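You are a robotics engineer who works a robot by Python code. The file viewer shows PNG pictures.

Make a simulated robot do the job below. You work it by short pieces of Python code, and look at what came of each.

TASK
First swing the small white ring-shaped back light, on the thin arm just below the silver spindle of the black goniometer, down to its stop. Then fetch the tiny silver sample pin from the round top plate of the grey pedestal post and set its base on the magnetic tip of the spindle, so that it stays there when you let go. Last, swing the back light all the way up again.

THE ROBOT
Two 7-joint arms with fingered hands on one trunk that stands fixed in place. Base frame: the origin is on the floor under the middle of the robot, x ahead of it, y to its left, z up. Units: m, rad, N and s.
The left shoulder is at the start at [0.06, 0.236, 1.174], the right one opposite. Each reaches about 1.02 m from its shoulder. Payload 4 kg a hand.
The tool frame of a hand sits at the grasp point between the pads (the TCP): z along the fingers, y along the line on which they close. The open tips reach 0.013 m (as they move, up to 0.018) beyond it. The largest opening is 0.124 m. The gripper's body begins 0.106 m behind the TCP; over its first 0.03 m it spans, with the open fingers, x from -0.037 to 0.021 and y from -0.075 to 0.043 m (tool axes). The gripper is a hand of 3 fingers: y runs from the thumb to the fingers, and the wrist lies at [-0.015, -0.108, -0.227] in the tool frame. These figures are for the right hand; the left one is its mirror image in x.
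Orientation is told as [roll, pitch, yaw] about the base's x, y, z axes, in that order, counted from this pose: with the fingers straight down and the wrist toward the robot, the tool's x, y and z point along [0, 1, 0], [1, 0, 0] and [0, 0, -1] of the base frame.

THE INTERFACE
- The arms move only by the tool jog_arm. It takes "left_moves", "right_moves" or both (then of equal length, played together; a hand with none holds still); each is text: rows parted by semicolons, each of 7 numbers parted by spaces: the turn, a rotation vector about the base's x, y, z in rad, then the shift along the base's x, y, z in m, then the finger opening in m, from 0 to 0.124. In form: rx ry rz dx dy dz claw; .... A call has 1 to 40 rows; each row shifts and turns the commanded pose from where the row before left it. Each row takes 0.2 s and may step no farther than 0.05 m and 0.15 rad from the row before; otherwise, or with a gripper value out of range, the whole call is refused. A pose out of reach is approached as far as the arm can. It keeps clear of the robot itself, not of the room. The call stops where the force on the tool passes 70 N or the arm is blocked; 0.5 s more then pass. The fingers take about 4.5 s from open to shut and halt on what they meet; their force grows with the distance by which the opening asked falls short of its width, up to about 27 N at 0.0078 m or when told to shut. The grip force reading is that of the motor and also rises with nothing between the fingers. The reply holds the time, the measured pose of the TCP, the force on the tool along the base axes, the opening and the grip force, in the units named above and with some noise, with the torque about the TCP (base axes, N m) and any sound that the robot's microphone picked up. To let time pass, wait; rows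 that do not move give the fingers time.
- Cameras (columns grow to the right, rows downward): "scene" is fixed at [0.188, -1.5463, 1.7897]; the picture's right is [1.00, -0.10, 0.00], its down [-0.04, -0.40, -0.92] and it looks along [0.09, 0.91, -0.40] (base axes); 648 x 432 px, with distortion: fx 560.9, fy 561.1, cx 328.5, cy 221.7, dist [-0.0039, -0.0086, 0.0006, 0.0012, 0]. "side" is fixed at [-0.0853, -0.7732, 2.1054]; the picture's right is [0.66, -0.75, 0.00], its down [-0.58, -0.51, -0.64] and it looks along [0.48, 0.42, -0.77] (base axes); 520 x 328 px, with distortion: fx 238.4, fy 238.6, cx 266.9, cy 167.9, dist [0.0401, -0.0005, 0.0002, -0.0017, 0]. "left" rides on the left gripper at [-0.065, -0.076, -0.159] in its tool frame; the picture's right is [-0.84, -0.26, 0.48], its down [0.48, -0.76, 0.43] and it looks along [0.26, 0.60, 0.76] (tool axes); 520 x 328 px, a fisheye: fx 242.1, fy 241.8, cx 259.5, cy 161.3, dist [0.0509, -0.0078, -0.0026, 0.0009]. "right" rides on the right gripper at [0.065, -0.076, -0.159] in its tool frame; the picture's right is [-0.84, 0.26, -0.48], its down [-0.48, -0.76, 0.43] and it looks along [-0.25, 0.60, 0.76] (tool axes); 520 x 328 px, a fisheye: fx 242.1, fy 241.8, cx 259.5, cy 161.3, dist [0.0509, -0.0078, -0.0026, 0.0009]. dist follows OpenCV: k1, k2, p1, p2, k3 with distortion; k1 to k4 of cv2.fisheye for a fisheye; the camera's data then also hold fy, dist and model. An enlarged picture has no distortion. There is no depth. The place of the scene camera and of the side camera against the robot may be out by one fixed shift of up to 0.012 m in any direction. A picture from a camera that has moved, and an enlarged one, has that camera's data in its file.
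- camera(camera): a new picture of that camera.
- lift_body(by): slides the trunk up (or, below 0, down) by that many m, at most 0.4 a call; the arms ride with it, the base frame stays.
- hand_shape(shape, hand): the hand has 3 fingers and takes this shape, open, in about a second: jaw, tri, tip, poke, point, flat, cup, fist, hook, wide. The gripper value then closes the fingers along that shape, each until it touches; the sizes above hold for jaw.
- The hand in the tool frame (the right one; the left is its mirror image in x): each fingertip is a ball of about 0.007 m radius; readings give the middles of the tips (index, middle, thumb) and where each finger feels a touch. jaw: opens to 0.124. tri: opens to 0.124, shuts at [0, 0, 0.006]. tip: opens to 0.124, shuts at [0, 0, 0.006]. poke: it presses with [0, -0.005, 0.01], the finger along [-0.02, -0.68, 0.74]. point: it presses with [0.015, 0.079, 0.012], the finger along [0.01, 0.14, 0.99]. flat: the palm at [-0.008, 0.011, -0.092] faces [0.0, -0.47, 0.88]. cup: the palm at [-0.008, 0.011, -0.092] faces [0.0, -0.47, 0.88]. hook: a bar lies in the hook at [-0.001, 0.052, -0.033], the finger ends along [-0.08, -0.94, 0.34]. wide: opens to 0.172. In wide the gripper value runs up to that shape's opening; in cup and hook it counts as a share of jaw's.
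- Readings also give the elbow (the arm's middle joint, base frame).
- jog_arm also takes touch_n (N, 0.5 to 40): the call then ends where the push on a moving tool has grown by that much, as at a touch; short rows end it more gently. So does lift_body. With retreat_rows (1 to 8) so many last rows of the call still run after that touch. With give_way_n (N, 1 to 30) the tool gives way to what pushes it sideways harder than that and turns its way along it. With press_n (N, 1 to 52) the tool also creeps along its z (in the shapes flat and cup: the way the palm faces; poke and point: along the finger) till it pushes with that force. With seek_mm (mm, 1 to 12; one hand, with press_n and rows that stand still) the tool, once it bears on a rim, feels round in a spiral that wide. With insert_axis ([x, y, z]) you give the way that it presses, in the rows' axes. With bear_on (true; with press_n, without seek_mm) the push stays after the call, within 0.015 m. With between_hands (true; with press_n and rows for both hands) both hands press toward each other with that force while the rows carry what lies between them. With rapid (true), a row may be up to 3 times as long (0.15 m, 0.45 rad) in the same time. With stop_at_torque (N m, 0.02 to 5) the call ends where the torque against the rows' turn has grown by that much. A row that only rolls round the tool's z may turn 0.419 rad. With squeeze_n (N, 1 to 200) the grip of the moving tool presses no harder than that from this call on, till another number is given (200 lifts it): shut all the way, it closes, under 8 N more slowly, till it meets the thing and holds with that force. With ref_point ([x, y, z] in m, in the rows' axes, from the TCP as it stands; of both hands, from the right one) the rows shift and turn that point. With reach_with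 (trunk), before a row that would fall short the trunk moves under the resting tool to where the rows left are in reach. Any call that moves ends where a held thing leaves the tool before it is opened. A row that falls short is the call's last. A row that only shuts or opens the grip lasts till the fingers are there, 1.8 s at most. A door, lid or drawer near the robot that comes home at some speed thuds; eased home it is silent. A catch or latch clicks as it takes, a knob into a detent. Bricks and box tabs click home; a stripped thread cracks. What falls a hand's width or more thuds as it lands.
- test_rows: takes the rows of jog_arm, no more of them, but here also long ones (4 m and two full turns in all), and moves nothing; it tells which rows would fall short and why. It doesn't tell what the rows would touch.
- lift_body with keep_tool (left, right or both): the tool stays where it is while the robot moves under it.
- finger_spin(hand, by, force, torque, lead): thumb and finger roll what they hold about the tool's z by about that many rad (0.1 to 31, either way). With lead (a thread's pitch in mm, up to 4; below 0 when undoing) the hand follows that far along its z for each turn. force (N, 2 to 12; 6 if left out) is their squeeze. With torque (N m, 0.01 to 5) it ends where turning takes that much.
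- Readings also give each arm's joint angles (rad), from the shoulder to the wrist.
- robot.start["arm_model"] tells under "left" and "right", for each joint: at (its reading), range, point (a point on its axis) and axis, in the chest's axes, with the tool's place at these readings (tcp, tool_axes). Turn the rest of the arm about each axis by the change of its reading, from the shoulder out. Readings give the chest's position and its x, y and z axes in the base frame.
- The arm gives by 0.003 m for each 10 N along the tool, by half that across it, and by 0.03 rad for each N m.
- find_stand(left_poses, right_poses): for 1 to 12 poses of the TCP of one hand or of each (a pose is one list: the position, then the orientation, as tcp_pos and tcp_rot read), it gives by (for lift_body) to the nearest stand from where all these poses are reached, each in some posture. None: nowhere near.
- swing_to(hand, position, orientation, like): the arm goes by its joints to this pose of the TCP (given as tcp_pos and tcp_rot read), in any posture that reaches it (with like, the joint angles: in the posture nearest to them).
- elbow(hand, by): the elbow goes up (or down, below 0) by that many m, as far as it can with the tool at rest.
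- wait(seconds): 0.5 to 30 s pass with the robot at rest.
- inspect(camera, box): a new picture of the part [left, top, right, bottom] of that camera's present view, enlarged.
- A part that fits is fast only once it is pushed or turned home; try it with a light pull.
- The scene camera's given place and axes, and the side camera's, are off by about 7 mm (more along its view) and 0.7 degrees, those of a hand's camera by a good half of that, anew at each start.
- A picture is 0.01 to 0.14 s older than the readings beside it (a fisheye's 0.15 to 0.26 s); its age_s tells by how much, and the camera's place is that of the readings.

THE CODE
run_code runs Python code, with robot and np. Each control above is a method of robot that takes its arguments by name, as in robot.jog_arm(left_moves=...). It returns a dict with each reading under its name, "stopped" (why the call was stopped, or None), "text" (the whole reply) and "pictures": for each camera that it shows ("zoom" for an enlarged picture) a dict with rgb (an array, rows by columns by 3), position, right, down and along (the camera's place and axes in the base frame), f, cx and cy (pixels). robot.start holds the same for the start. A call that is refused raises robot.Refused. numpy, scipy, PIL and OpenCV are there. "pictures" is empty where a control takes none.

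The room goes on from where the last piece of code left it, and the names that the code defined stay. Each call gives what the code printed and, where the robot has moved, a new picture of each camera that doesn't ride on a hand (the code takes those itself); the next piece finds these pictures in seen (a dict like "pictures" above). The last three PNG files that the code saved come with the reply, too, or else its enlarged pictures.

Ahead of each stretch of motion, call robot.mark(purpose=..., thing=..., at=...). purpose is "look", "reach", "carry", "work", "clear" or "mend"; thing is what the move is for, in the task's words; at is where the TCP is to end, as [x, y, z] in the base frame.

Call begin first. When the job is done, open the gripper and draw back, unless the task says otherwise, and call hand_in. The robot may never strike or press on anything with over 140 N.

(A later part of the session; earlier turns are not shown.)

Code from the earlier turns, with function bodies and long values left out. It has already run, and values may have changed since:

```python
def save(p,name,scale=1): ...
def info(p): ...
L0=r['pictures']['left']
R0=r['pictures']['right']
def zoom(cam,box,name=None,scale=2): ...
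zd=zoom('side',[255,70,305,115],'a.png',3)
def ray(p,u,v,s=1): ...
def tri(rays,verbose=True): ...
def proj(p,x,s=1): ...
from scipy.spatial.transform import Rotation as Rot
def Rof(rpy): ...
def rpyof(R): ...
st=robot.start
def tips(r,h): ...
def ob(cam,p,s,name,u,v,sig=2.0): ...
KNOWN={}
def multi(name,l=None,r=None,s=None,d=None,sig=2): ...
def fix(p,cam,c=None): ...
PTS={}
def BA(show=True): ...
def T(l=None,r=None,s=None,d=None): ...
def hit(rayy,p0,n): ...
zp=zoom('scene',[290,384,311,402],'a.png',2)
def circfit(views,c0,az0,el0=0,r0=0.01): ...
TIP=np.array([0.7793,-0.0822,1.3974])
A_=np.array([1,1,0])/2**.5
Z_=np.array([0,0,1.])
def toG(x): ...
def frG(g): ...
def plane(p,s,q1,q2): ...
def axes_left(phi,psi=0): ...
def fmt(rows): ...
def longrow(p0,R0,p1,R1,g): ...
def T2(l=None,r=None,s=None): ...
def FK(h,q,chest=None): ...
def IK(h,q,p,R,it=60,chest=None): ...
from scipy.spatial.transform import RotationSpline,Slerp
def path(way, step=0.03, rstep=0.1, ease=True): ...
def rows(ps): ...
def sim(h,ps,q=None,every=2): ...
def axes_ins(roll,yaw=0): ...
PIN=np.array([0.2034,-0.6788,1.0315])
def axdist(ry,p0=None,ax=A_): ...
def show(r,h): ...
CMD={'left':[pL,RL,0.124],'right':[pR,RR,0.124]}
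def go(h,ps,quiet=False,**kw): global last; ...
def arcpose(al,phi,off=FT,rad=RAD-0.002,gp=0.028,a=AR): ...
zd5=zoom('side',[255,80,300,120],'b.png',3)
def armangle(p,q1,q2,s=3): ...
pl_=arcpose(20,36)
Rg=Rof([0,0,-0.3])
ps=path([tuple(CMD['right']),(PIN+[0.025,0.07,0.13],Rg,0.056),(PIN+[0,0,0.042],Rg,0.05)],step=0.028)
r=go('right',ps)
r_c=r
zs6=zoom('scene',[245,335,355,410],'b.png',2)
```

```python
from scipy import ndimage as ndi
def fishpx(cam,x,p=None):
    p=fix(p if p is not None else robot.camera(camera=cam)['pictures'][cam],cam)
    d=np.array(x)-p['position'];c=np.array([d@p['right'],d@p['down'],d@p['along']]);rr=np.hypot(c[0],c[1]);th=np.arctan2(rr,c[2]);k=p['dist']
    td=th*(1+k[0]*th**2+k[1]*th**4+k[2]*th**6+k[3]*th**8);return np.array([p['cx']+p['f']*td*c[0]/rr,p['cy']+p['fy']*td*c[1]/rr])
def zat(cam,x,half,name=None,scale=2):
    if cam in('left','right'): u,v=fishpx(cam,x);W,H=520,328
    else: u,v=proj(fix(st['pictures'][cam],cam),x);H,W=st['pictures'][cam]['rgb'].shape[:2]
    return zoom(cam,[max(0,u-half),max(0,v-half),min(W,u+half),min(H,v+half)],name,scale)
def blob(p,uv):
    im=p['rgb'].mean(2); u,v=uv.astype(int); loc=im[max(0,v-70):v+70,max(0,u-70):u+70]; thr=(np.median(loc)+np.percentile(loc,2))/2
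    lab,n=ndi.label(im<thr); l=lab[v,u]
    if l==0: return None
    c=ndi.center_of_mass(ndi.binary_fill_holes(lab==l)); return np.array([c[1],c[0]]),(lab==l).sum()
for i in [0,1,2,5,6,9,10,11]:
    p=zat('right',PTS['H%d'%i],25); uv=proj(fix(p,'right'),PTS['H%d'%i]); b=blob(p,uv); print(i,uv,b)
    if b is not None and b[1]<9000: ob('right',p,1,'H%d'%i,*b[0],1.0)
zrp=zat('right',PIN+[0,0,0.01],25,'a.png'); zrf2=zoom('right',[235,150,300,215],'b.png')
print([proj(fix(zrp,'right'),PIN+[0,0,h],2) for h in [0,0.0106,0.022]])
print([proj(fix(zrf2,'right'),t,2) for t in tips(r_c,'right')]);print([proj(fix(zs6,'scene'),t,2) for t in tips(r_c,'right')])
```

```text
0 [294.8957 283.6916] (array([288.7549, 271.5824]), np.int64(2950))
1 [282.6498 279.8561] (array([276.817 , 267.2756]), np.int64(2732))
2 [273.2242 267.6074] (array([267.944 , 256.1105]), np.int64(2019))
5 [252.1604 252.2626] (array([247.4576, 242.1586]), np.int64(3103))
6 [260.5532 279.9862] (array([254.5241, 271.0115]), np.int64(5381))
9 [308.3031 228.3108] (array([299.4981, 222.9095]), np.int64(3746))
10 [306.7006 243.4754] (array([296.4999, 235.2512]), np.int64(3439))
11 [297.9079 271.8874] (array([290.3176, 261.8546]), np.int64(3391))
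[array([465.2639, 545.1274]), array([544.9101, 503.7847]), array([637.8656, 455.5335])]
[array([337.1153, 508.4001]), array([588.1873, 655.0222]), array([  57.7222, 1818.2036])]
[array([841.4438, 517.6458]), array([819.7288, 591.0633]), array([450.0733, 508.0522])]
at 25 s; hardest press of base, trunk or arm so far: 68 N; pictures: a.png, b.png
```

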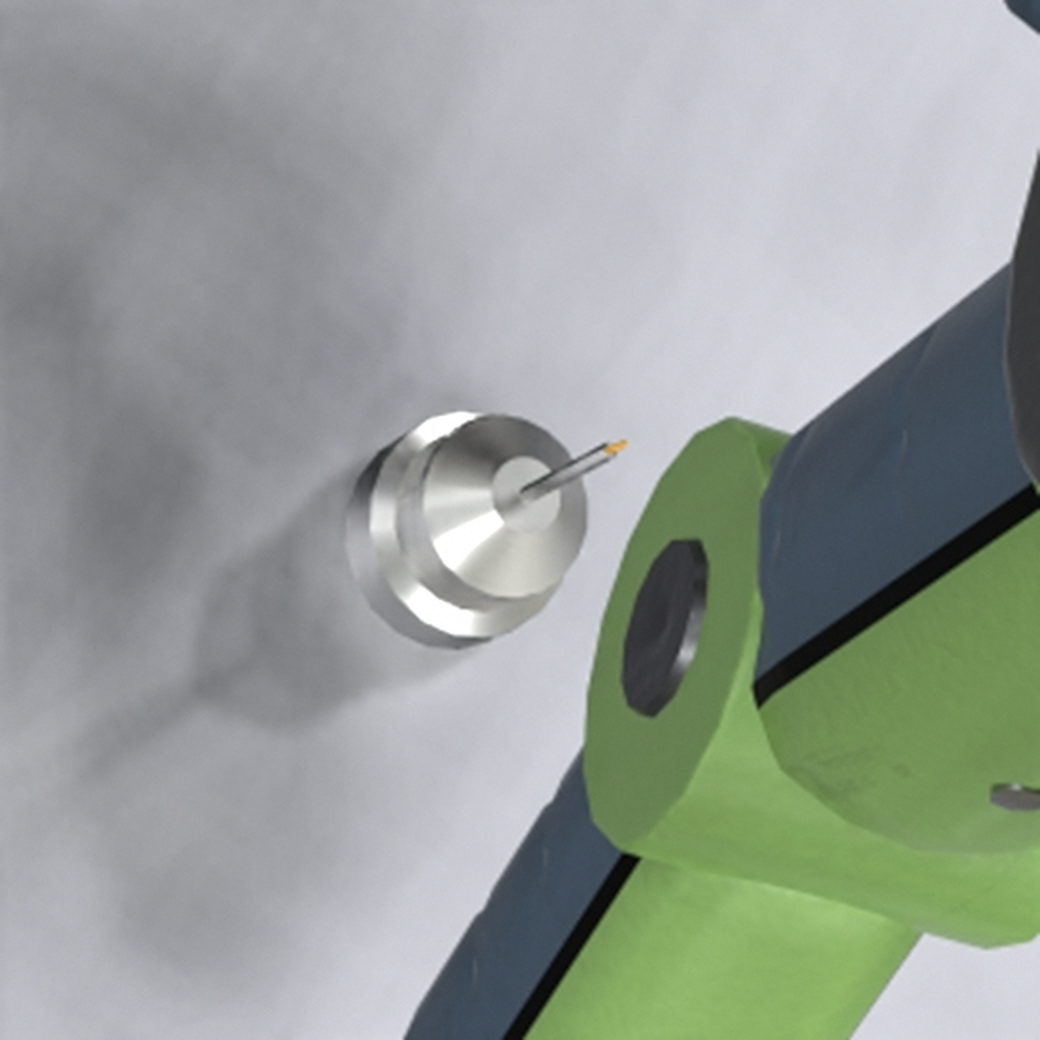

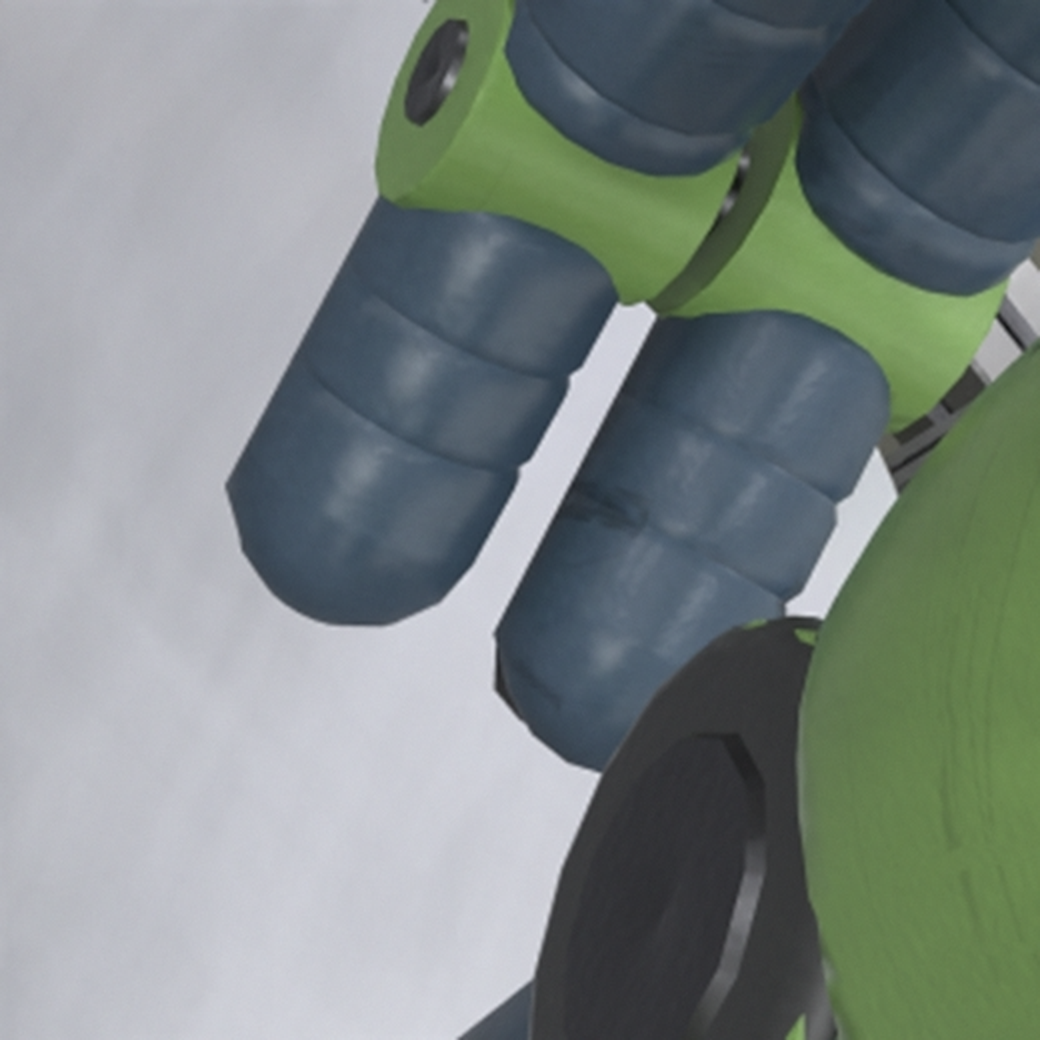

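```python
for n,t in zip('imt',tips(r_c,'right')): KNOWN['r'+n+'2']=(t,0.0007)
ob('right',zrf2,2,'ri2',362,497,6);ob('right',zrf2,2,'rm2',623,648,8)
ob('scene',zs6,2,'rm2',807,581,3);ob('scene',zs6,2,'ri2',833,513,4);ob('scene',zs6,2,'rt2',437,511,3)
ob('right',zrp,2,'pintop',527,494,2);ob('scene',zp,2,'pintop',640,387,2)
ob('right',zrp,2,'pinend',611,451,3);ob('scene',zp,2,'pinend',635,255,3)
BA()
for n in ['ri0','rm0','rt0','ri2','rm2','rt2']: print(n,PTS[n]-KNOWN[n][0])
Rc=Rof(r_c['right_tcp_rot']);print((PTS['pintop']-r_c['right_tcp_pos'])@Rc)
```

```text
scene [ 0.0011  0.0004  0.0047 -0.0074 -0.0105  0.0027] [0.0018 0.0019 0.0011 0.0014 0.0014 0.001 ]
side [-0.0012  0.0032 -0.0057  0.0002 -0.0031  0.0036] [0.0022 0.0018 0.0007 0.0015 0.002  0.0008]
left [ 0.0023  0.0016 -0.0053  0.0106  0.003  -0.0023] [0.0008 0.0009 0.0013 0.0032 0.0027 0.0024]
right [ 0.0001 -0.0017  0.0032 -0.003  -0.0044 -0.001 ] [0.0005 0.0004 0.0005 0.0011 0.0017 0.0011]
H0 [ 0.2993 -0.5383  1.0307] [0.0004 0.0004 0.0005]
H1 [ 0.33   -0.5911  1.0307] [0.0004 0.0004 0.0005]
H10 [ 0.1852 -0.5081  1.0309] [0.0004 0.0005 0.0008]
H11 [ 0.2464 -0.5079  1.0307] [0.0004 0.0004 0.0006]
H2 [ 0.33   -0.6522  1.0308] [0.0004 0.0004 0.0005]
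H3 [ 0.2996 -0.7052  1.0308] [0.0005 0.0005 0.0006]
H4 [ 0.2469 -0.7356  1.0309] [0.0005 0.0006 0.0007]
H5 [ 0.1858 -0.7359  1.0309] [0.0004 0.0005 0.0006]
H6 [ 0.1329 -0.7054  1.0311] [0.0004 0.0005 0.0006]
H7 [ 0.1023 -0.6526  1.0311] [0.0004 0.0006 0.0008]
H8 [ 0.1021 -0.5918  1.0311] [0.0004 0.0007 0.0008]
H9 [ 0.1324 -0.5386  1.0307] [0.0004 0.0005 0.0008]
cryoscrew [ 0.7434 -0.1257  1.4654] [0.0009 0.0006 0.0007]
lens [ 0.8008 -0.1295  1.3975] [0.001  0.0008 0.0006]
pinend [ 0.2044 -0.678   1.0515] [0.0004 0.0005 0.0005]
pinkbot [ 0.694  -0.0974  1.323 ] [0.0008 0.0008 0.0008]
pintop [ 0.2045 -0.678   1.0411] [0.0004 0.0004 0.0005]
ring [ 0.7293 -0.039   1.3498] [0.0006 0.0006 0.0005]
sc1 [ 0.7959 -0.0412  1.4043] [0.0008 0.0006 0.0005]
sc2 [ 0.7868 -0.0502  1.4044] [0.0008 0.0006 0.0005]
setscrew [ 0.8183 -0.0428  1.4264] [0.0008 0.0008 0.0007]
tip [ 0.7795 -0.0823  1.3975] [0.0005 0.0006 0.0005]
tube2end [ 0.771  -0.1762  1.4209] [0.0008 0.0009 0.0008]
tubeend [ 0.7925 -0.1266  1.3501] [0.0007 0.0008 0.0006]
tubescrew [ 0.7557 -0.1839  1.3634] [0.0006 0.0007 0.0006]
ri0 [-0.0003  0.0001 -0.0002]
rm0 [ 0.0002  0.0003 -0.0003]
rt0 [ 0.0001  0.0001 -0.0004]
ri2 [ 0.0003 -0.0004  0.001 ]
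rm2 [-0.0002 -0.0002  0.0018]
rt2 [-0.0004 -0.0002 -0.0003]
[0.001  0.0025 0.0325]
at 25 s; hardest press of base, trunk or arm so far: 68 N; pictures: none, as the robot has not moved
```

```python
PIN=np.array([0.2045,-0.678,1.0309]); TAU=np.radians(5)
Rg2=Rg@Rot.from_rotvec([TAU,0,0]).as_matrix(); print('down in tool',-Z_@Rg2)
GP=np.array([-0.0003,0.0008,0.0068])   # pin axis point, at 8.5 mm above its base
pg=PIN+[0,0,0.0087]-Rg2@GP; print(pg)
ps=path([tuple(CMD['right']),(pg,Rg2,0.019)],step=0.004)
robot.mark(purpose='reach',thing='sample pin',at=[float(v) for v in pg])
r=go('right',ps,touch_n=3); r_d=r
print((tips(r,'right')-PIN)@Rg)
zs7=zoom('scene',[270,365,335,410],'a.png',2); zr7=zoom('right',[225,180,290,250],'b.png')
print([proj(fix(zs7,'scene'),t,2) for t in tips(r,'right')],[proj(fix(zr7,'right'),t,2) for t in tips(r,'right')],proj(fix(zr7,'right'),PTS['pintop'],2))
```

```text
down in tool [0.     0.0872 0.9962]
[ 0.2044 -0.6777  1.0464]
t 27.5 stopped None
  tcp_pos [0.2026, -0.6761, 1.0485]
  tcp_rot [0.003, 0.09, -0.299]
  contact_force [-0.4, 0.6, 0.0]
  moment [-0.05, 0.0, -0.01]
  finger_gap 0.0187
  grip_force 0.0
  fingertips [[0.0083, 0.0153, 0.0051], [-0.0095, 0.0171, 0.0053], [0.0002, -0.0176, 0.0077]]
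  joint angles [-0.237, -0.712, -0.799, 1.789, -0.607, 1.129, -0.372]
  elbow [-0.1648, -0.4246, 1.2241]
  tipsG [[-0.8135, -0.0213, -0.3553], [-0.8284, -0.0312, -0.3557], [-0.8361, 0.004, -0.355]] chest [0.0016, -0.0008, 0.9543]
  + right joints allow a turn about the tool's z of [3.316, -1.571]
  + hardest press of base, trunk or arm so far 68 N
  + stops so far 1
  err [-0.0018  0.0016  0.0021] [0.0037 0.0017 0.0007]
[[ 0.0096  0.0124 -0.0112]
 [-0.0082  0.0142 -0.0108]
 [ 0.0015 -0.0206 -0.0115]]
[array([746.9641, 459.0862]), array([720.7292, 583.7486]), array([410.2219, 464.6711])] [array([412.572 , 251.7911]), array([681.259 , 363.7553]), array([341.7716, 882.109 ])] [479.5888 531.1857]
at 27 s; hardest press of base, trunk or arm so far: 68 N; pictures: scene, side, a.png, b.png
```

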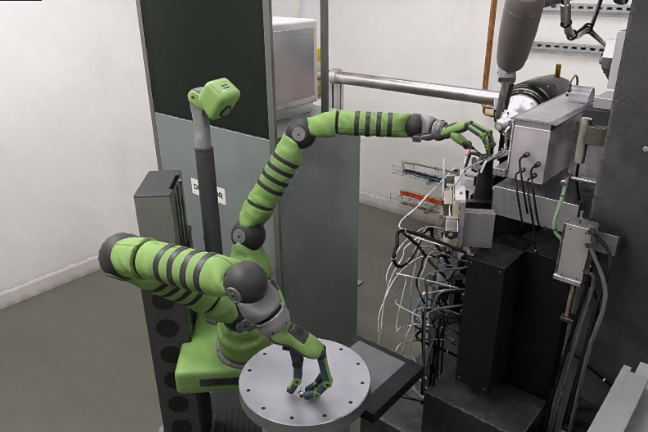

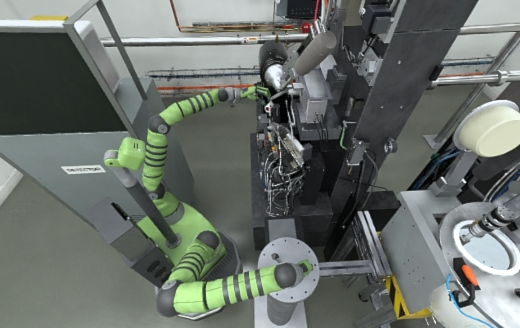

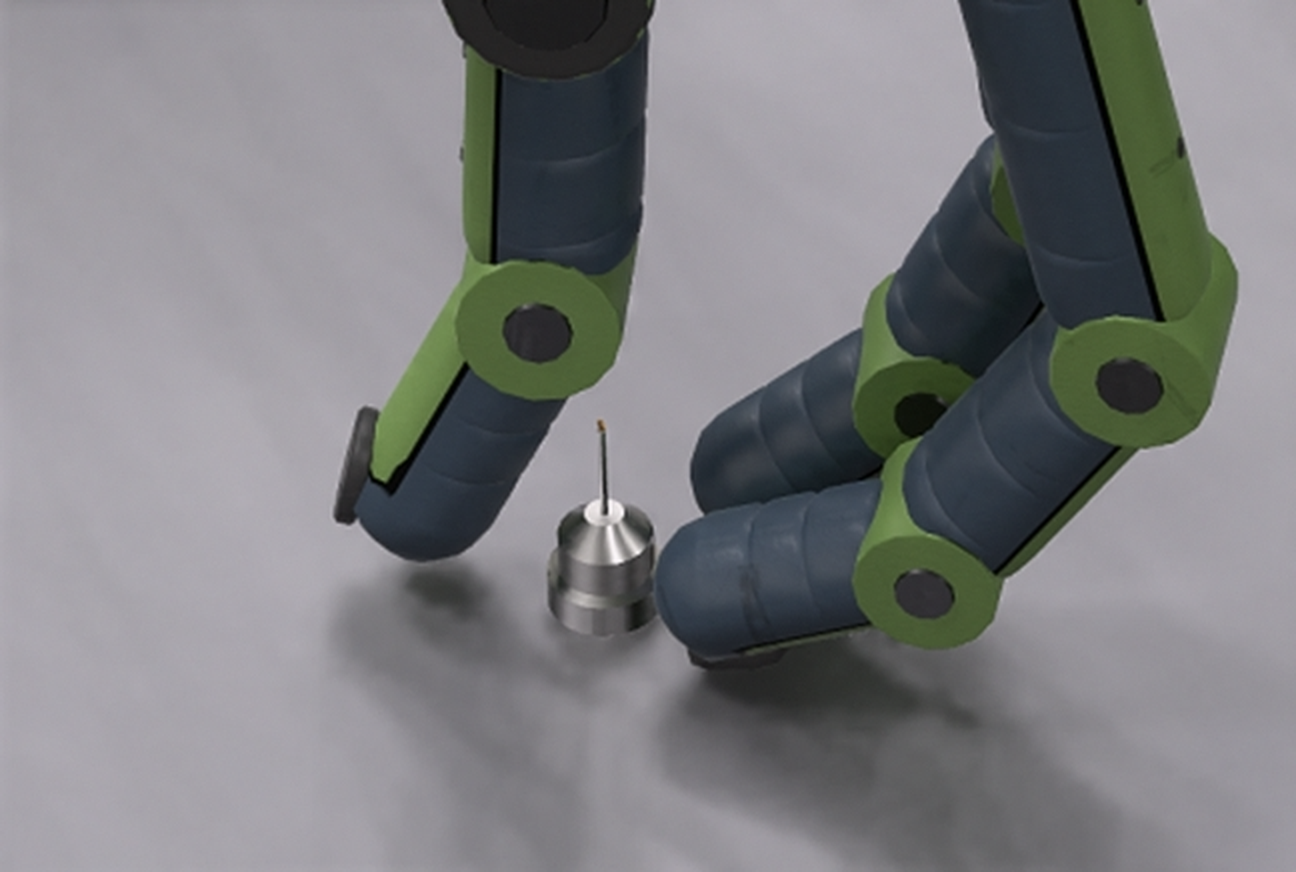

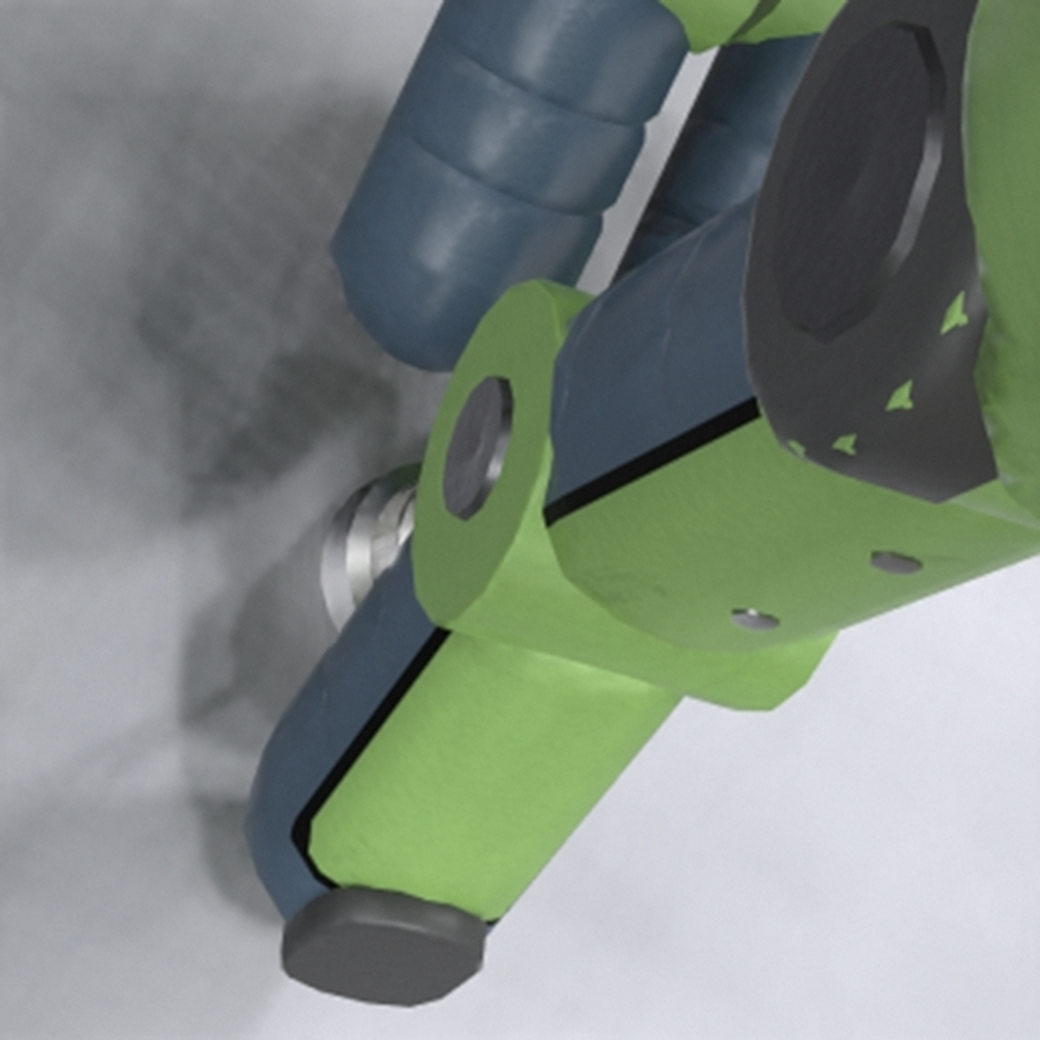

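```python
def handpose(p,h):
    p0={'left':L0,'right':R0}[h]; R_0=Rof(st[h+'_tcp_rot']); M0=np.array([p0['right'],p0['down'],p0['along']]).T; M=np.array([p['right'],p['down'],p['along']]).T
    D=M@M0.T; return p['position']+D@(np.array(st[h+'_tcp_pos'])-p0['position']),D@R_0
ph,Rh=handpose(zr7,'right');print(ph,rpyof(Rh),pg)
def totool(ry,ph,Rh): return (ry[0]-ph)@Rh,ry[1]@Rh
X_=np.array([1.,0,0])
for x in [0.008,0.011,0.014,0.017]: print('+x face',hit(totool(ray(fix(zr7,'right'),478,448,2),ph,Rh),[x,0,0],X_))
for x in [-0.010,-0.007,-0.004,-0.001]: print('-x face',hit(totool(ray(fix(zs7,'scene'),537,333,2),ph,Rh),[x,0,0],X_))
print('thumb tip',hit(totool(ray(fix(zs7,'scene'),426,490,2),ph,Rh),[0,0,0],X_))
ph6,Rh6=handpose(zrp,'right')
for x in [0.011,0.014,0.017]: print('gap50 +x face',hit(totool(ray(fix(zrp,'right'),663,627,2),ph6,Rh6),[x,0,0],X_))
for x in [-0.007,-0.004,-0.001]: print('gap50 -x face',hit(totool(ray(fix(zs6,'scene'),511,419,2),ph6,Rh6),[x,0,0],X_))
print('thumb tip',hit(totool(ray(fix(zs6,'scene'),437,511,2),ph6,Rh6),[0,0,0],X_))
zl7=zoom('left',[230,180,295,255],'a.png'); zd7=zoom('side',[245,90,275,112],'b.png',3)
```

```text
[ 0.2025 -0.6785  1.0484] [ 0.0019  0.0873 -0.2985] [ 0.2044 -0.6777  1.0464]
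+x face [ 0.008  -0.0001 -0.0068]
+x face [ 0.011  -0.0039 -0.0145]
+x face [ 0.014  -0.0077 -0.0222]
+x face [ 0.017  -0.0115 -0.0299]
-x face [-0.01   -0.0033 -0.0238]
-x face [-0.007  -0.004  -0.0211]
-x face [-0.004  -0.0047 -0.0184]
-x face [-0.001  -0.0053 -0.0157]
thumb tip [ 0.     -0.0158  0.0082]
gap50 +x face [ 0.011  -0.0204 -0.0139]
gap50 +x face [ 0.014  -0.0233 -0.0216]
gap50 +x face [ 0.017  -0.0262 -0.0294]
gap50 -x face [-0.007  -0.0189 -0.0189]
gap50 -x face [-0.004  -0.0199 -0.0164]
gap50 -x face [-0.001  -0.0208 -0.0139]
thumb tip [ 0.     -0.0346  0.0082]
at 27 s; hardest press of base, trunk or arm so far: 68 N; pictures: a.png, b.png
```

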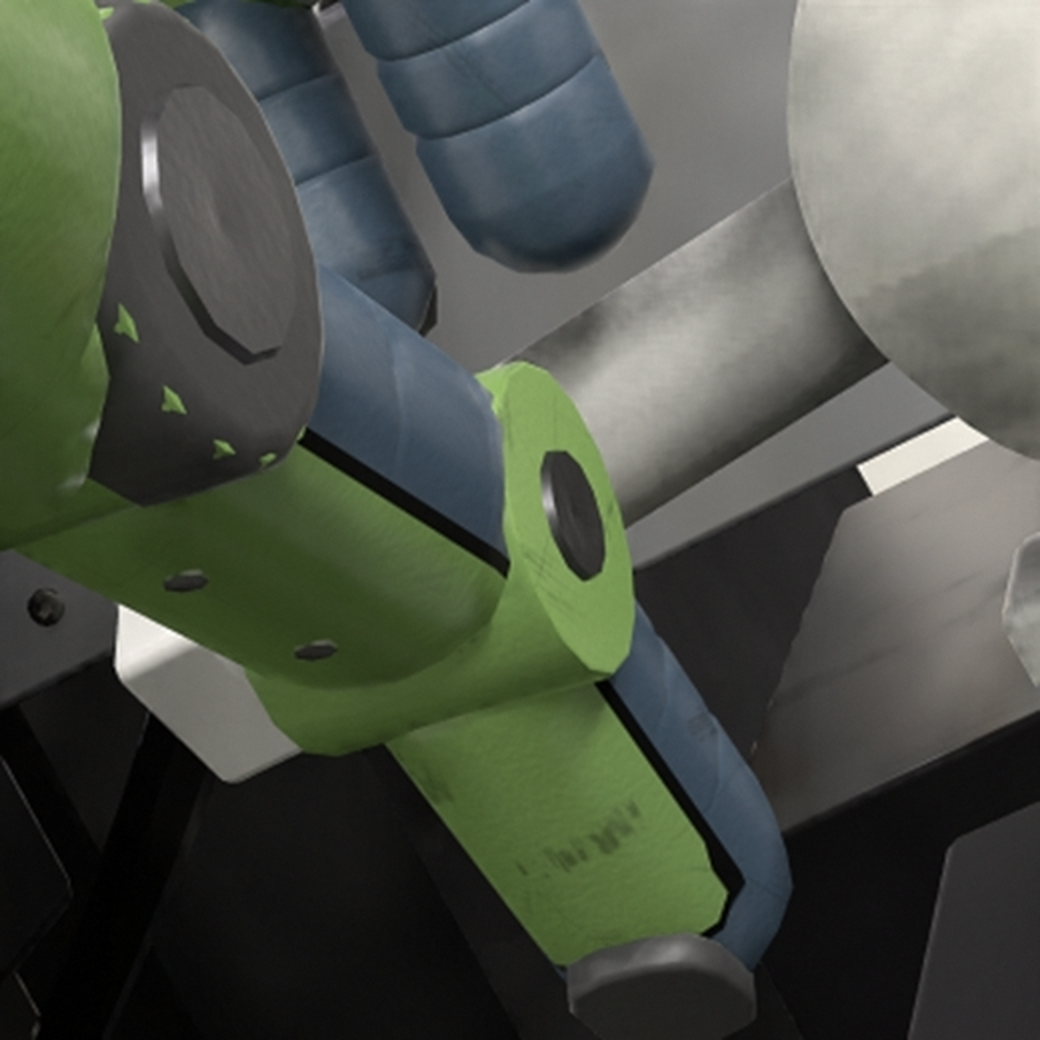

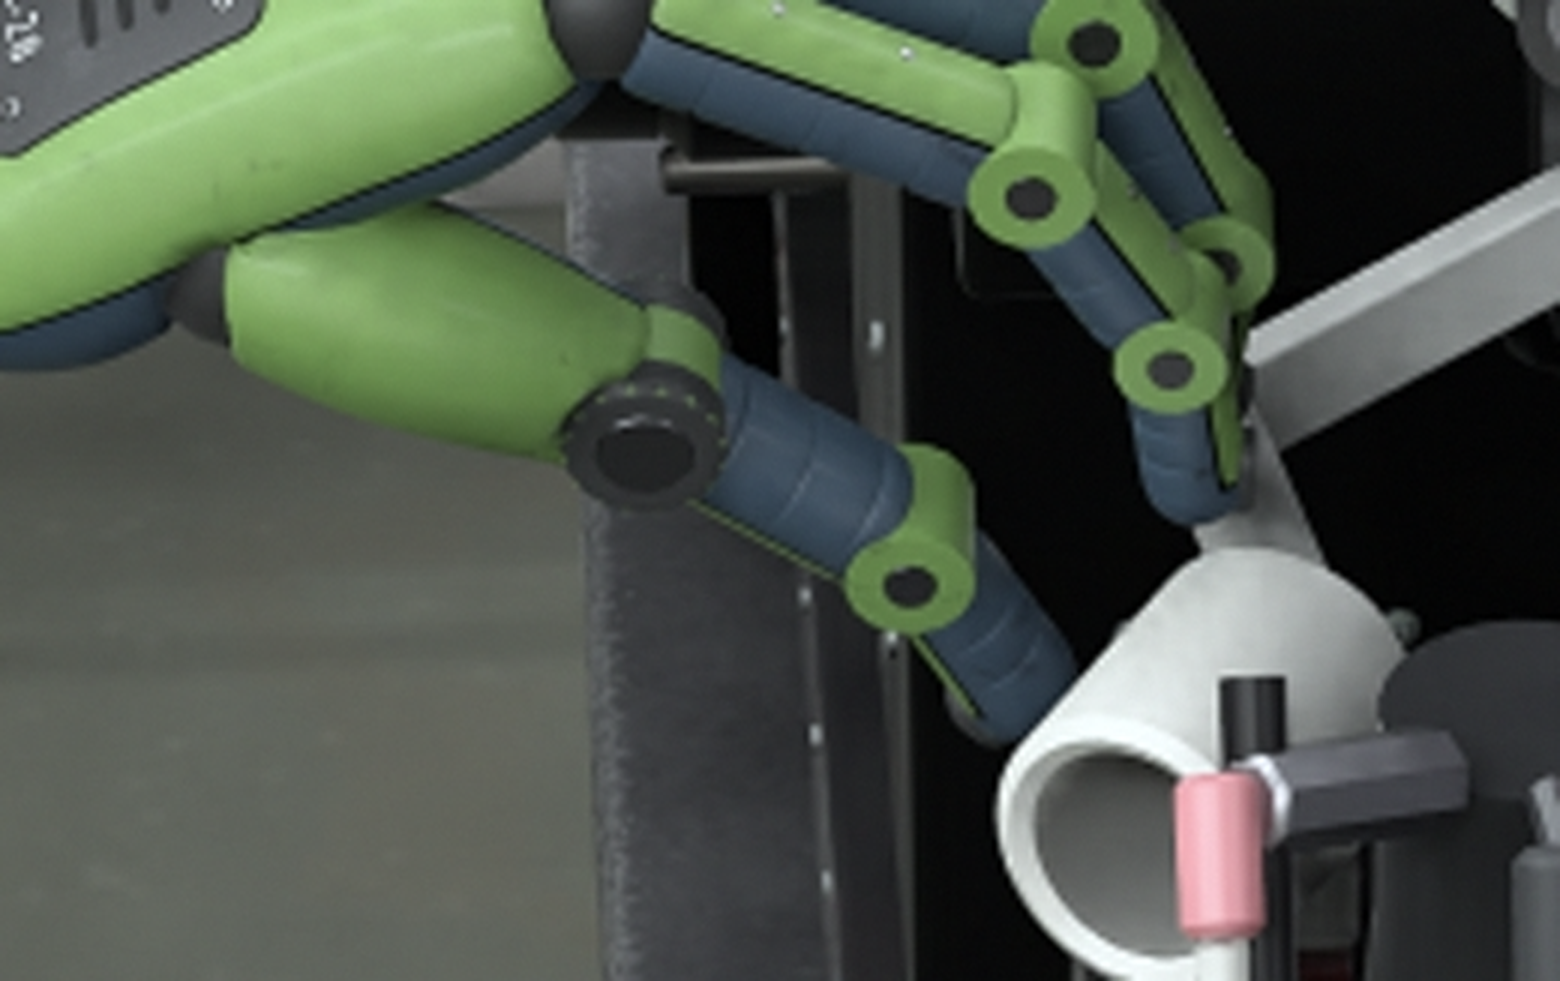

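```python
def Ry(a): return Rot.from_rotvec([0,a,0]).as_matrix()
def Rx_(a): return Rot.from_rotvec([a,0,0]).as_matrix()
OB=[('nozzle',(-0.042,-0.013,0.036),(-0.06,-0.02,0.056),0.007),('nozzle2',(-0.06,-0.02,0.056),(-0.145,-0.055,0.146),0.011),('cryo body',(-0.16,-0.06,0.17),(-0.33,-0.13,0.34),0.04),
('block',(-0.044,-0.003,0.075),(-0.064,-0.014,0.056),0.007),('crod',(-0.018,0.006,0.074),(-0.043,-0.005,0.062),0.004),('lens',(-0.019,-0.058,0),(-0.019,-0.1,0),0.013),
('tubeU',(-0.072,-0.06,0.023),(-0.09,-0.06,0.016),0.003),('tubeU2',(-0.09,-0.06,0.016),(-0.085,-0.06,-0.035),0.003),('tubeL',(-0.022,-0.04,-0.047),(-0.26,-0.04,-0.044),0.003),
('stub',(-0.048,0.045,-0.057),(-0.072,0.05,-0.074),0.007),('stubcable',(-0.072,0.05,-0.074),(-0.11,0.06,-0.13),0.004),('bar',(-0.195,0.053,-0.056),(-0.311,-0.014,-0.12),0.006),
('plate',(-0.127,0.038,-0.107),(-0.232,-0.011,-0.062),0.007),('wstage',(-0.14,0.05,-0.12),(-0.2,0.06,-0.22),0.022),('post',(-0.026,0.01,-0.095),(-0.04,0.01,-0.2),0.022),
('spindle',(0.03,0,0),(0.09,0,0),0.02),('ring',(0.0,0.055,-0.113),(0.025,0.036,-0.115),0.02),('cable',(-0.197,0.02,-0.072),(-0.42,0.02,-0.15),0.003),('leftcam',(0,0.225,-0.087),(0.06,0.21,-0.07),0.03)]
HAND=[('i1',(0,0.011,0.005),(0.003,0.028,-0.005),0.008),('i2',(0.003,0.028,-0.005),(0.008,0.04,-0.038),0.011),('i3',(0.008,0.04,-0.038),(0.014,0.035,-0.094),0.012),
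('m3',(-0.012,0.03,-0.035),(-0.011,0.037,-0.097),0.012),('m2',(-0.012,0.03,-0.035),(-0.012,0.0,-0.05),0.011),('t1',(0,-0.012,0.0075),(0.003,-0.002,-0.0185),0.008),('t2',(0.003,-0.002,-0.0185),(0.005,-0.008,-0.058),0.013),('t3',(0.005,-0.008,-0.058),(0.005,-0.03,-0.11),0.017),
('palm',(-0.005,0.025,-0.1),(-0.012,-0.04,-0.135),0.027),('flange',(-0.015,-0.052,-0.153),(-0.015,-0.07,-0.177),0.044),('wrist',(-0.015,-0.07,-0.177),(-0.015,-0.108,-0.227),0.05),('cam',(0.065,-0.076,-0.159),(0.07,-0.088,-0.175),0.025)]
def segs(a,b,n=15): return np.linspace(a,b,n)
def clear(p,R,P=None,top=3):
    L=[(n,toG(p+segs(a,b)@R.T),r_) for n,a,b,r_ in HAND]
    if P is not None: L.append(('forearm',toG(segs(P[3],P[5])),0.06))
    o=[(round(float(np.linalg.norm(S[:,None]-segs(a,b,25)[None],axis=2).min()-r_-r2),4),n,m) for n,S,r_ in L for m,a,b,r2 in OB]
    return sorted(o)[:top]
for sg in [35,45]:
    Dt=Ry(-np.radians(sg)); Rp=Rg@Dt; print('up in tool',Z_@Rp)
    pp=PIN+[0,0,0.008]-Rp@[0,0,0.006]
    ps=path([tuple(CMD['right']),(pp,Rp,0.02)]); qg=sim('right',ps,every=99)
    for rho in [-90,-105,-120,-135]:
        Ri=axes_ins(np.radians(rho))@Dt; pi=frG([-0.007,0,0])-Ri@[0,0,0.006]
        print(sg,rho,clear(pi,Ri,top=5))
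        Rm=Slerp([0,1],Rot.from_matrix([Rp,Ri]))(0.35).as_matrix()
        ps=path([(pp,Rp,0),(pp+[0.005,0.005,0.08],Rp,0),(np.array([0.40,-0.38,1.36]),Rm,0),(frG([-0.09,0.1,0.01]),Ri,0),(pi,Ri,0)]);q=sim('right',ps,qg,every=8)
```

```text
up in tool [-0.5736  0.     -0.8192]
0 [-0.24 -0.71 -0.81  1.79 -0.61  1.12 -0.37] elb [-0.163 -0.425  1.226] wr [ 0.116 -0.666  1.282] 0.0
9 [ 0.14 -0.73 -0.48  2.21 -1.16  0.69 -0.13] elb [-0.177 -0.331  1.261] wr [ 0.137 -0.531  1.238] 0.0
35 -90 [(-0.0046, 'wrist', 'bar'), (-0.0015, 'wrist', 'wstage'), (0.0009, 'flange', 'bar'), (0.0042, 'flange', 'wstage'), (0.0089, 'm3', 'nozzle')]
0 [ 0.14 -0.73 -0.48  2.21 -1.16  0.69 -0.13] elb [-0.177 -0.331  1.261] wr [ 0.137 -0.531  1.238] 0.0
8 [ 0.07 -0.66 -0.16  1.81 -0.9   1.1  -0.24] elb [-0.151 -0.344  1.275] wr [ 0.164 -0.483  1.42 ] 0.0
16 [ 0.03 -0.55  0.24  1.68 -0.81  1.07  0.13] elb [-0.114 -0.345  1.297] wr [ 0.2   -0.333  1.5  ] 0.0
24 [ 0.86 -0.85  0.75  1.99 -1.16 -0.21  1.32] elb [-0.102 -0.117  1.3  ] wr [ 0.249 -0.194  1.399] 0.0
32 [ 1.69 -1.22  1.12  1.82 -0.01 -0.88  1.12] elb [0.138 0.051 1.221] wr [ 0.457 -0.129  1.295] 0.0
36 [ 1.92 -1.21  1.23  1.58  0.07 -0.83  1.11] elb [0.223 0.024 1.211] wr [ 0.548 -0.142  1.29 ] 0.0
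35 -105 [(-0.0282, 'wrist', 'wstage'), (-0.0223, 'flange', 'wstage'), (-0.0099, 'wrist', 'plate'), (-0.0083, 'flange', 'plate'), (-0.0062, 'wrist', 'bar')]
0 [ 0.14 -0.73 -0.48  2.21 -1.16  0.69 -0.13] elb [-0.177 -0.331  1.261] wr [ 0.137 -0.531  1.238] 0.0
8 [ 0.07 -0.66 -0.16  1.82 -0.91  1.1  -0.24] elb [-0.153 -0.344  1.274] wr [ 0.163 -0.482  1.419] 0.0
16 [ 0.02 -0.58  0.24  1.73 -0.83  1.    0.1 ] elb [-0.125 -0.346  1.291] wr [ 0.192 -0.331  1.488] 0.0
24 [ 0.99 -0.95  0.72  2.08 -0.86 -0.5   0.98] elb [-0.086 -0.069  1.287] wr [ 0.252 -0.205  1.371] 0.0
32 [ 1.7  -1.07  1.28  1.83  0.05 -1.16  0.71] elb [0.143 0.009 1.259] wr [ 0.48  -0.152  1.269] 0.0
36 [ 1.96 -1.08  1.41  1.57  0.11 -1.1   0.71] elb [ 0.229 -0.015  1.242] wr [ 0.57  -0.165  1.262] 0.0
35 -120 [(-0.043, 'wrist', 'wstage'), (-0.0377, 'flange', 'wstage'), (-0.0341, 'flange', 'plate'), (-0.0314, 'wrist', 'plate'), (0.0004, 'palm', 'plate')]
0 [ 0.14 -0.73 -0.48  2.21 -1.16  0.69 -0.13] elb [-0.177 -0.331  1.261] wr [ 0.137 -0.531  1.238] 0.0
8 [ 0.06 -0.67 -0.16  1.83 -0.91  1.08 -0.25] elb [-0.156 -0.344  1.272] wr [ 0.161 -0.482  1.416] 0.0
16 [ 0.   -0.61  0.22  1.78 -0.86  0.95  0.06] elb [-0.135 -0.347  1.285] wr [ 0.184 -0.331  1.477] 0.0
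24 [ 0.99 -0.96  0.68  2.13 -0.82 -0.62  0.77] elb [-0.088 -0.068  1.285] wr [ 0.244 -0.223  1.358] 0.0
32 [ 1.68 -0.89  1.38  1.88 -0.07 -1.41  0.39] elb [ 0.133 -0.044  1.297] wr [ 0.479 -0.178  1.255] 0.0
37 [ 2.06 -0.95  1.6   1.52 -0.   -1.35  0.41] elb [ 0.247 -0.064  1.264] wr [ 0.597 -0.192  1.244] 0.0
35 -135 [(-0.0428, 'flange', 'plate'), (-0.0332, 'wrist', 'plate'), (-0.0296, 'wrist', 'wstage'), (-0.0265, 'flange', 'wstage'), (-0.007, 'palm', 'plate')]
0 [ 0.14 -0.73 -0.48  2.21 -1.16  0.69 -0.13] elb [-0.177 -0.331  1.261] wr [ 0.137 -0.531  1.238] 0.0
8 [ 0.06 -0.68 -0.16  1.84 -0.91  1.07 -0.25] elb [-0.158 -0.344  1.271] wr [ 0.159 -0.48   1.414] 0.0
16 [-0.01 -0.64  0.21  1.83 -0.89  0.88  0.03] elb [-0.145 -0.348  1.278] wr [ 0.178 -0.328  1.465] 0.0
24 [ 0.89 -0.9   0.64  2.17 -0.77 -0.68  0.46] elb [-0.105 -0.104  1.293] wr [ 0.24  -0.239  1.346] 0.0
32 [ 1.66 -0.6   1.54  1.9  -0.38 -1.54 -0.03] elb [ 0.12  -0.145  1.339] wr [ 0.478 -0.208  1.252] 0.0
38 [ 2.22 -0.79  1.87  1.43 -0.26 -1.51  0.1 ] elb [ 0.267 -0.132  1.281] wr [ 0.627 -0.221  1.236] 0.0
up in tool [-0.7071  0.     -0.7071]
0 [-0.24 -0.71 -0.81  1.79 -0.61  1.12 -0.37] elb [-0.163 -0.425  1.226] wr [ 0.116 -0.666  1.282] 0.0
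10 [ 0.28 -0.7  -0.39  2.32 -1.42  0.6   0.08] elb [-0.164 -0.303  1.278] wr [ 0.147 -0.499  1.214] 0.0
45 -90 [(0.0099, 't1', 'spindle'), (0.0113, 'i1', 'spindle'), (0.0133, 'wrist', 'wstage'), (0.0151, 'm3', 'nozzle'), (0.0161, 'm2', 'nozzle')]
0 [ 0.28 -0.7  -0.39  2.32 -1.42  0.6   0.08] elb [-0.164 -0.303  1.278] wr [ 0.147 -0.499  1.214] 0.0
8 [ 0.17 -0.68 -0.08  1.92 -1.04  1.02 -0.19] elb [-0.155 -0.32   1.28 ] wr [ 0.174 -0.451  1.397] 0.0
16 [ 0.14 -0.56  0.35  1.75 -0.94  1.05  0.17] elb [-0.115 -0.322  1.303] wr [ 0.211 -0.298  1.484] 0.0
24 [ 0.63 -0.69  0.85  1.98 -1.83  0.28  1.78] elb [-0.11  -0.196  1.313] wr [ 0.252 -0.155  1.396] 0.0
32 [ 0.26  0.29  1.    1.81 -2.86  1.13  2.13] elb [ 0.2   -0.367  1.306] wr [ 0.451 -0.09   1.295] 0.0142
36 [-0.48  0.36 -0.03  1.57 -2.86  0.97  2.48] elb [ 0.216 -0.283  1.32 ] wr [ 0.542 -0.102  1.289] 0.023
45 -105 [(-0.0201, 'wrist', 'wstage'), (-0.0145, 'flange', 'wstage'), (0.0049, 'flange', 'plate'), (0.0055, 'wrist', 'plate'), (0.0069, 'wrist', 'stubcable')]
0 [ 0.28 -0.7  -0.39  2.32 -1.42  0.6   0.08] elb [-0.164 -0.303  1.278] wr [ 0.147 -0.499  1.214] 0.0
8 [ 0.16 -0.68 -0.08  1.93 -1.04  1.01 -0.2 ] elb [-0.157 -0.319  1.279] wr [ 0.172 -0.451  1.395] 0.0
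16 [ 0.13 -0.59  0.34  1.81 -0.97  0.98  0.15] elb [-0.128 -0.321  1.296] wr [ 0.201 -0.296  1.471] 0.0
24 [ 0.3  -0.53  0.72  2.09 -2.3   0.53  1.92] elb [-0.098 -0.287  1.318] wr [ 0.253 -0.167  1.362] 0.0
32 [-0.8   0.22 -0.35  1.86 -2.86  1.2   2.5 ] elb [ 0.156 -0.293  1.339] wr [ 0.471 -0.111  1.254] 0.1001
36 [-1.16  0.65 -1.16  1.59 -2.86  1.1   3.  ] elb [ 0.196 -0.136  1.317] wr [ 0.564 -0.126  1.252] 0.0562
45 -120 [(-0.0535, 'wrist', 'wstage'), (-0.0482, 'flange', 'wstage'), (-0.0244, 'flange', 'plate'), (-0.0188, 'wrist', 'plate'), (-0.0149, 'wrist', 'stubcable')]
0 [ 0.28 -0.7  -0.39  2.32 -1.42  0.6   0.08] elb [-0.164 -0.303  1.278] wr [ 0.147 -0.499  1.214] 0.0
8 [ 0.16 -0.69 -0.08  1.94 -1.05  0.99 -0.2 ] elb [-0.16  -0.319  1.277] wr [ 0.17  -0.45   1.392] 0.0
16 [ 0.11 -0.63  0.32  1.86 -1.01  0.91  0.13] elb [-0.14 -0.32  1.29] wr [ 0.193 -0.297  1.458] 0.0
24 [ 0.03 -0.48  0.52  2.16 -2.48  0.62  1.82] elb [-0.093 -0.34   1.309] wr [ 0.247 -0.187  1.343] 0.0
32 [-1.53  0.72 -1.57  1.93 -2.86  1.38  3.  ] elb [ 0.111 -0.093  1.324] wr [ 0.47  -0.143  1.233] 0.1012
37 [-1.11  0.8  -1.31  1.58 -2.86  1.32  3.  ] elb [ 0.225 -0.098  1.292] wr [ 0.588 -0.155  1.223] 0.0956
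45 -135 [(-0.0552, 'wrist', 'wstage'), (-0.0508, 'flange', 'wstage'), (-0.047, 'flange', 'plate'), (-0.0247, 'wrist', 'plate'), (-0.0154, 'palm', 'plate')]
0 [ 0.28 -0.7  -0.39  2.32 -1.42  0.6   0.08] elb [-0.164 -0.303  1.278] wr [ 0.147 -0.499  1.214] 0.0
8 [ 0.16 -0.7  -0.08  1.95 -1.05  0.98 -0.2 ] elb [-0.163 -0.318  1.275] wr [ 0.168 -0.448  1.391] 0.0
16 [ 0.1  -0.66  0.31  1.91 -1.05  0.83  0.13] elb [-0.151 -0.319  1.283] wr [ 0.186 -0.295  1.443] 0.0
24 [-0.19 -0.47  0.33  2.22 -2.67  0.67  1.74] elb [-0.087 -0.378  1.298] wr [ 0.243 -0.206  1.325] 0.0
32 [-2.25 -1.47 -0.9   2.04 -2.86  0.54  0.19] elb [ 0.332 -0.527  0.919] wr [ 0.448 -0.321  1.208] 0.2115
38 [-2.25 -1.47 -0.88  1.7  -2.86  0.2  -0.14] elb [ 0.332 -0.528  0.919] wr [ 0.533 -0.413  1.212] 0.3196
at 27 s; hardest press of base, trunk or arm so far: 68 N; pictures: none, as the robot has not moved
```

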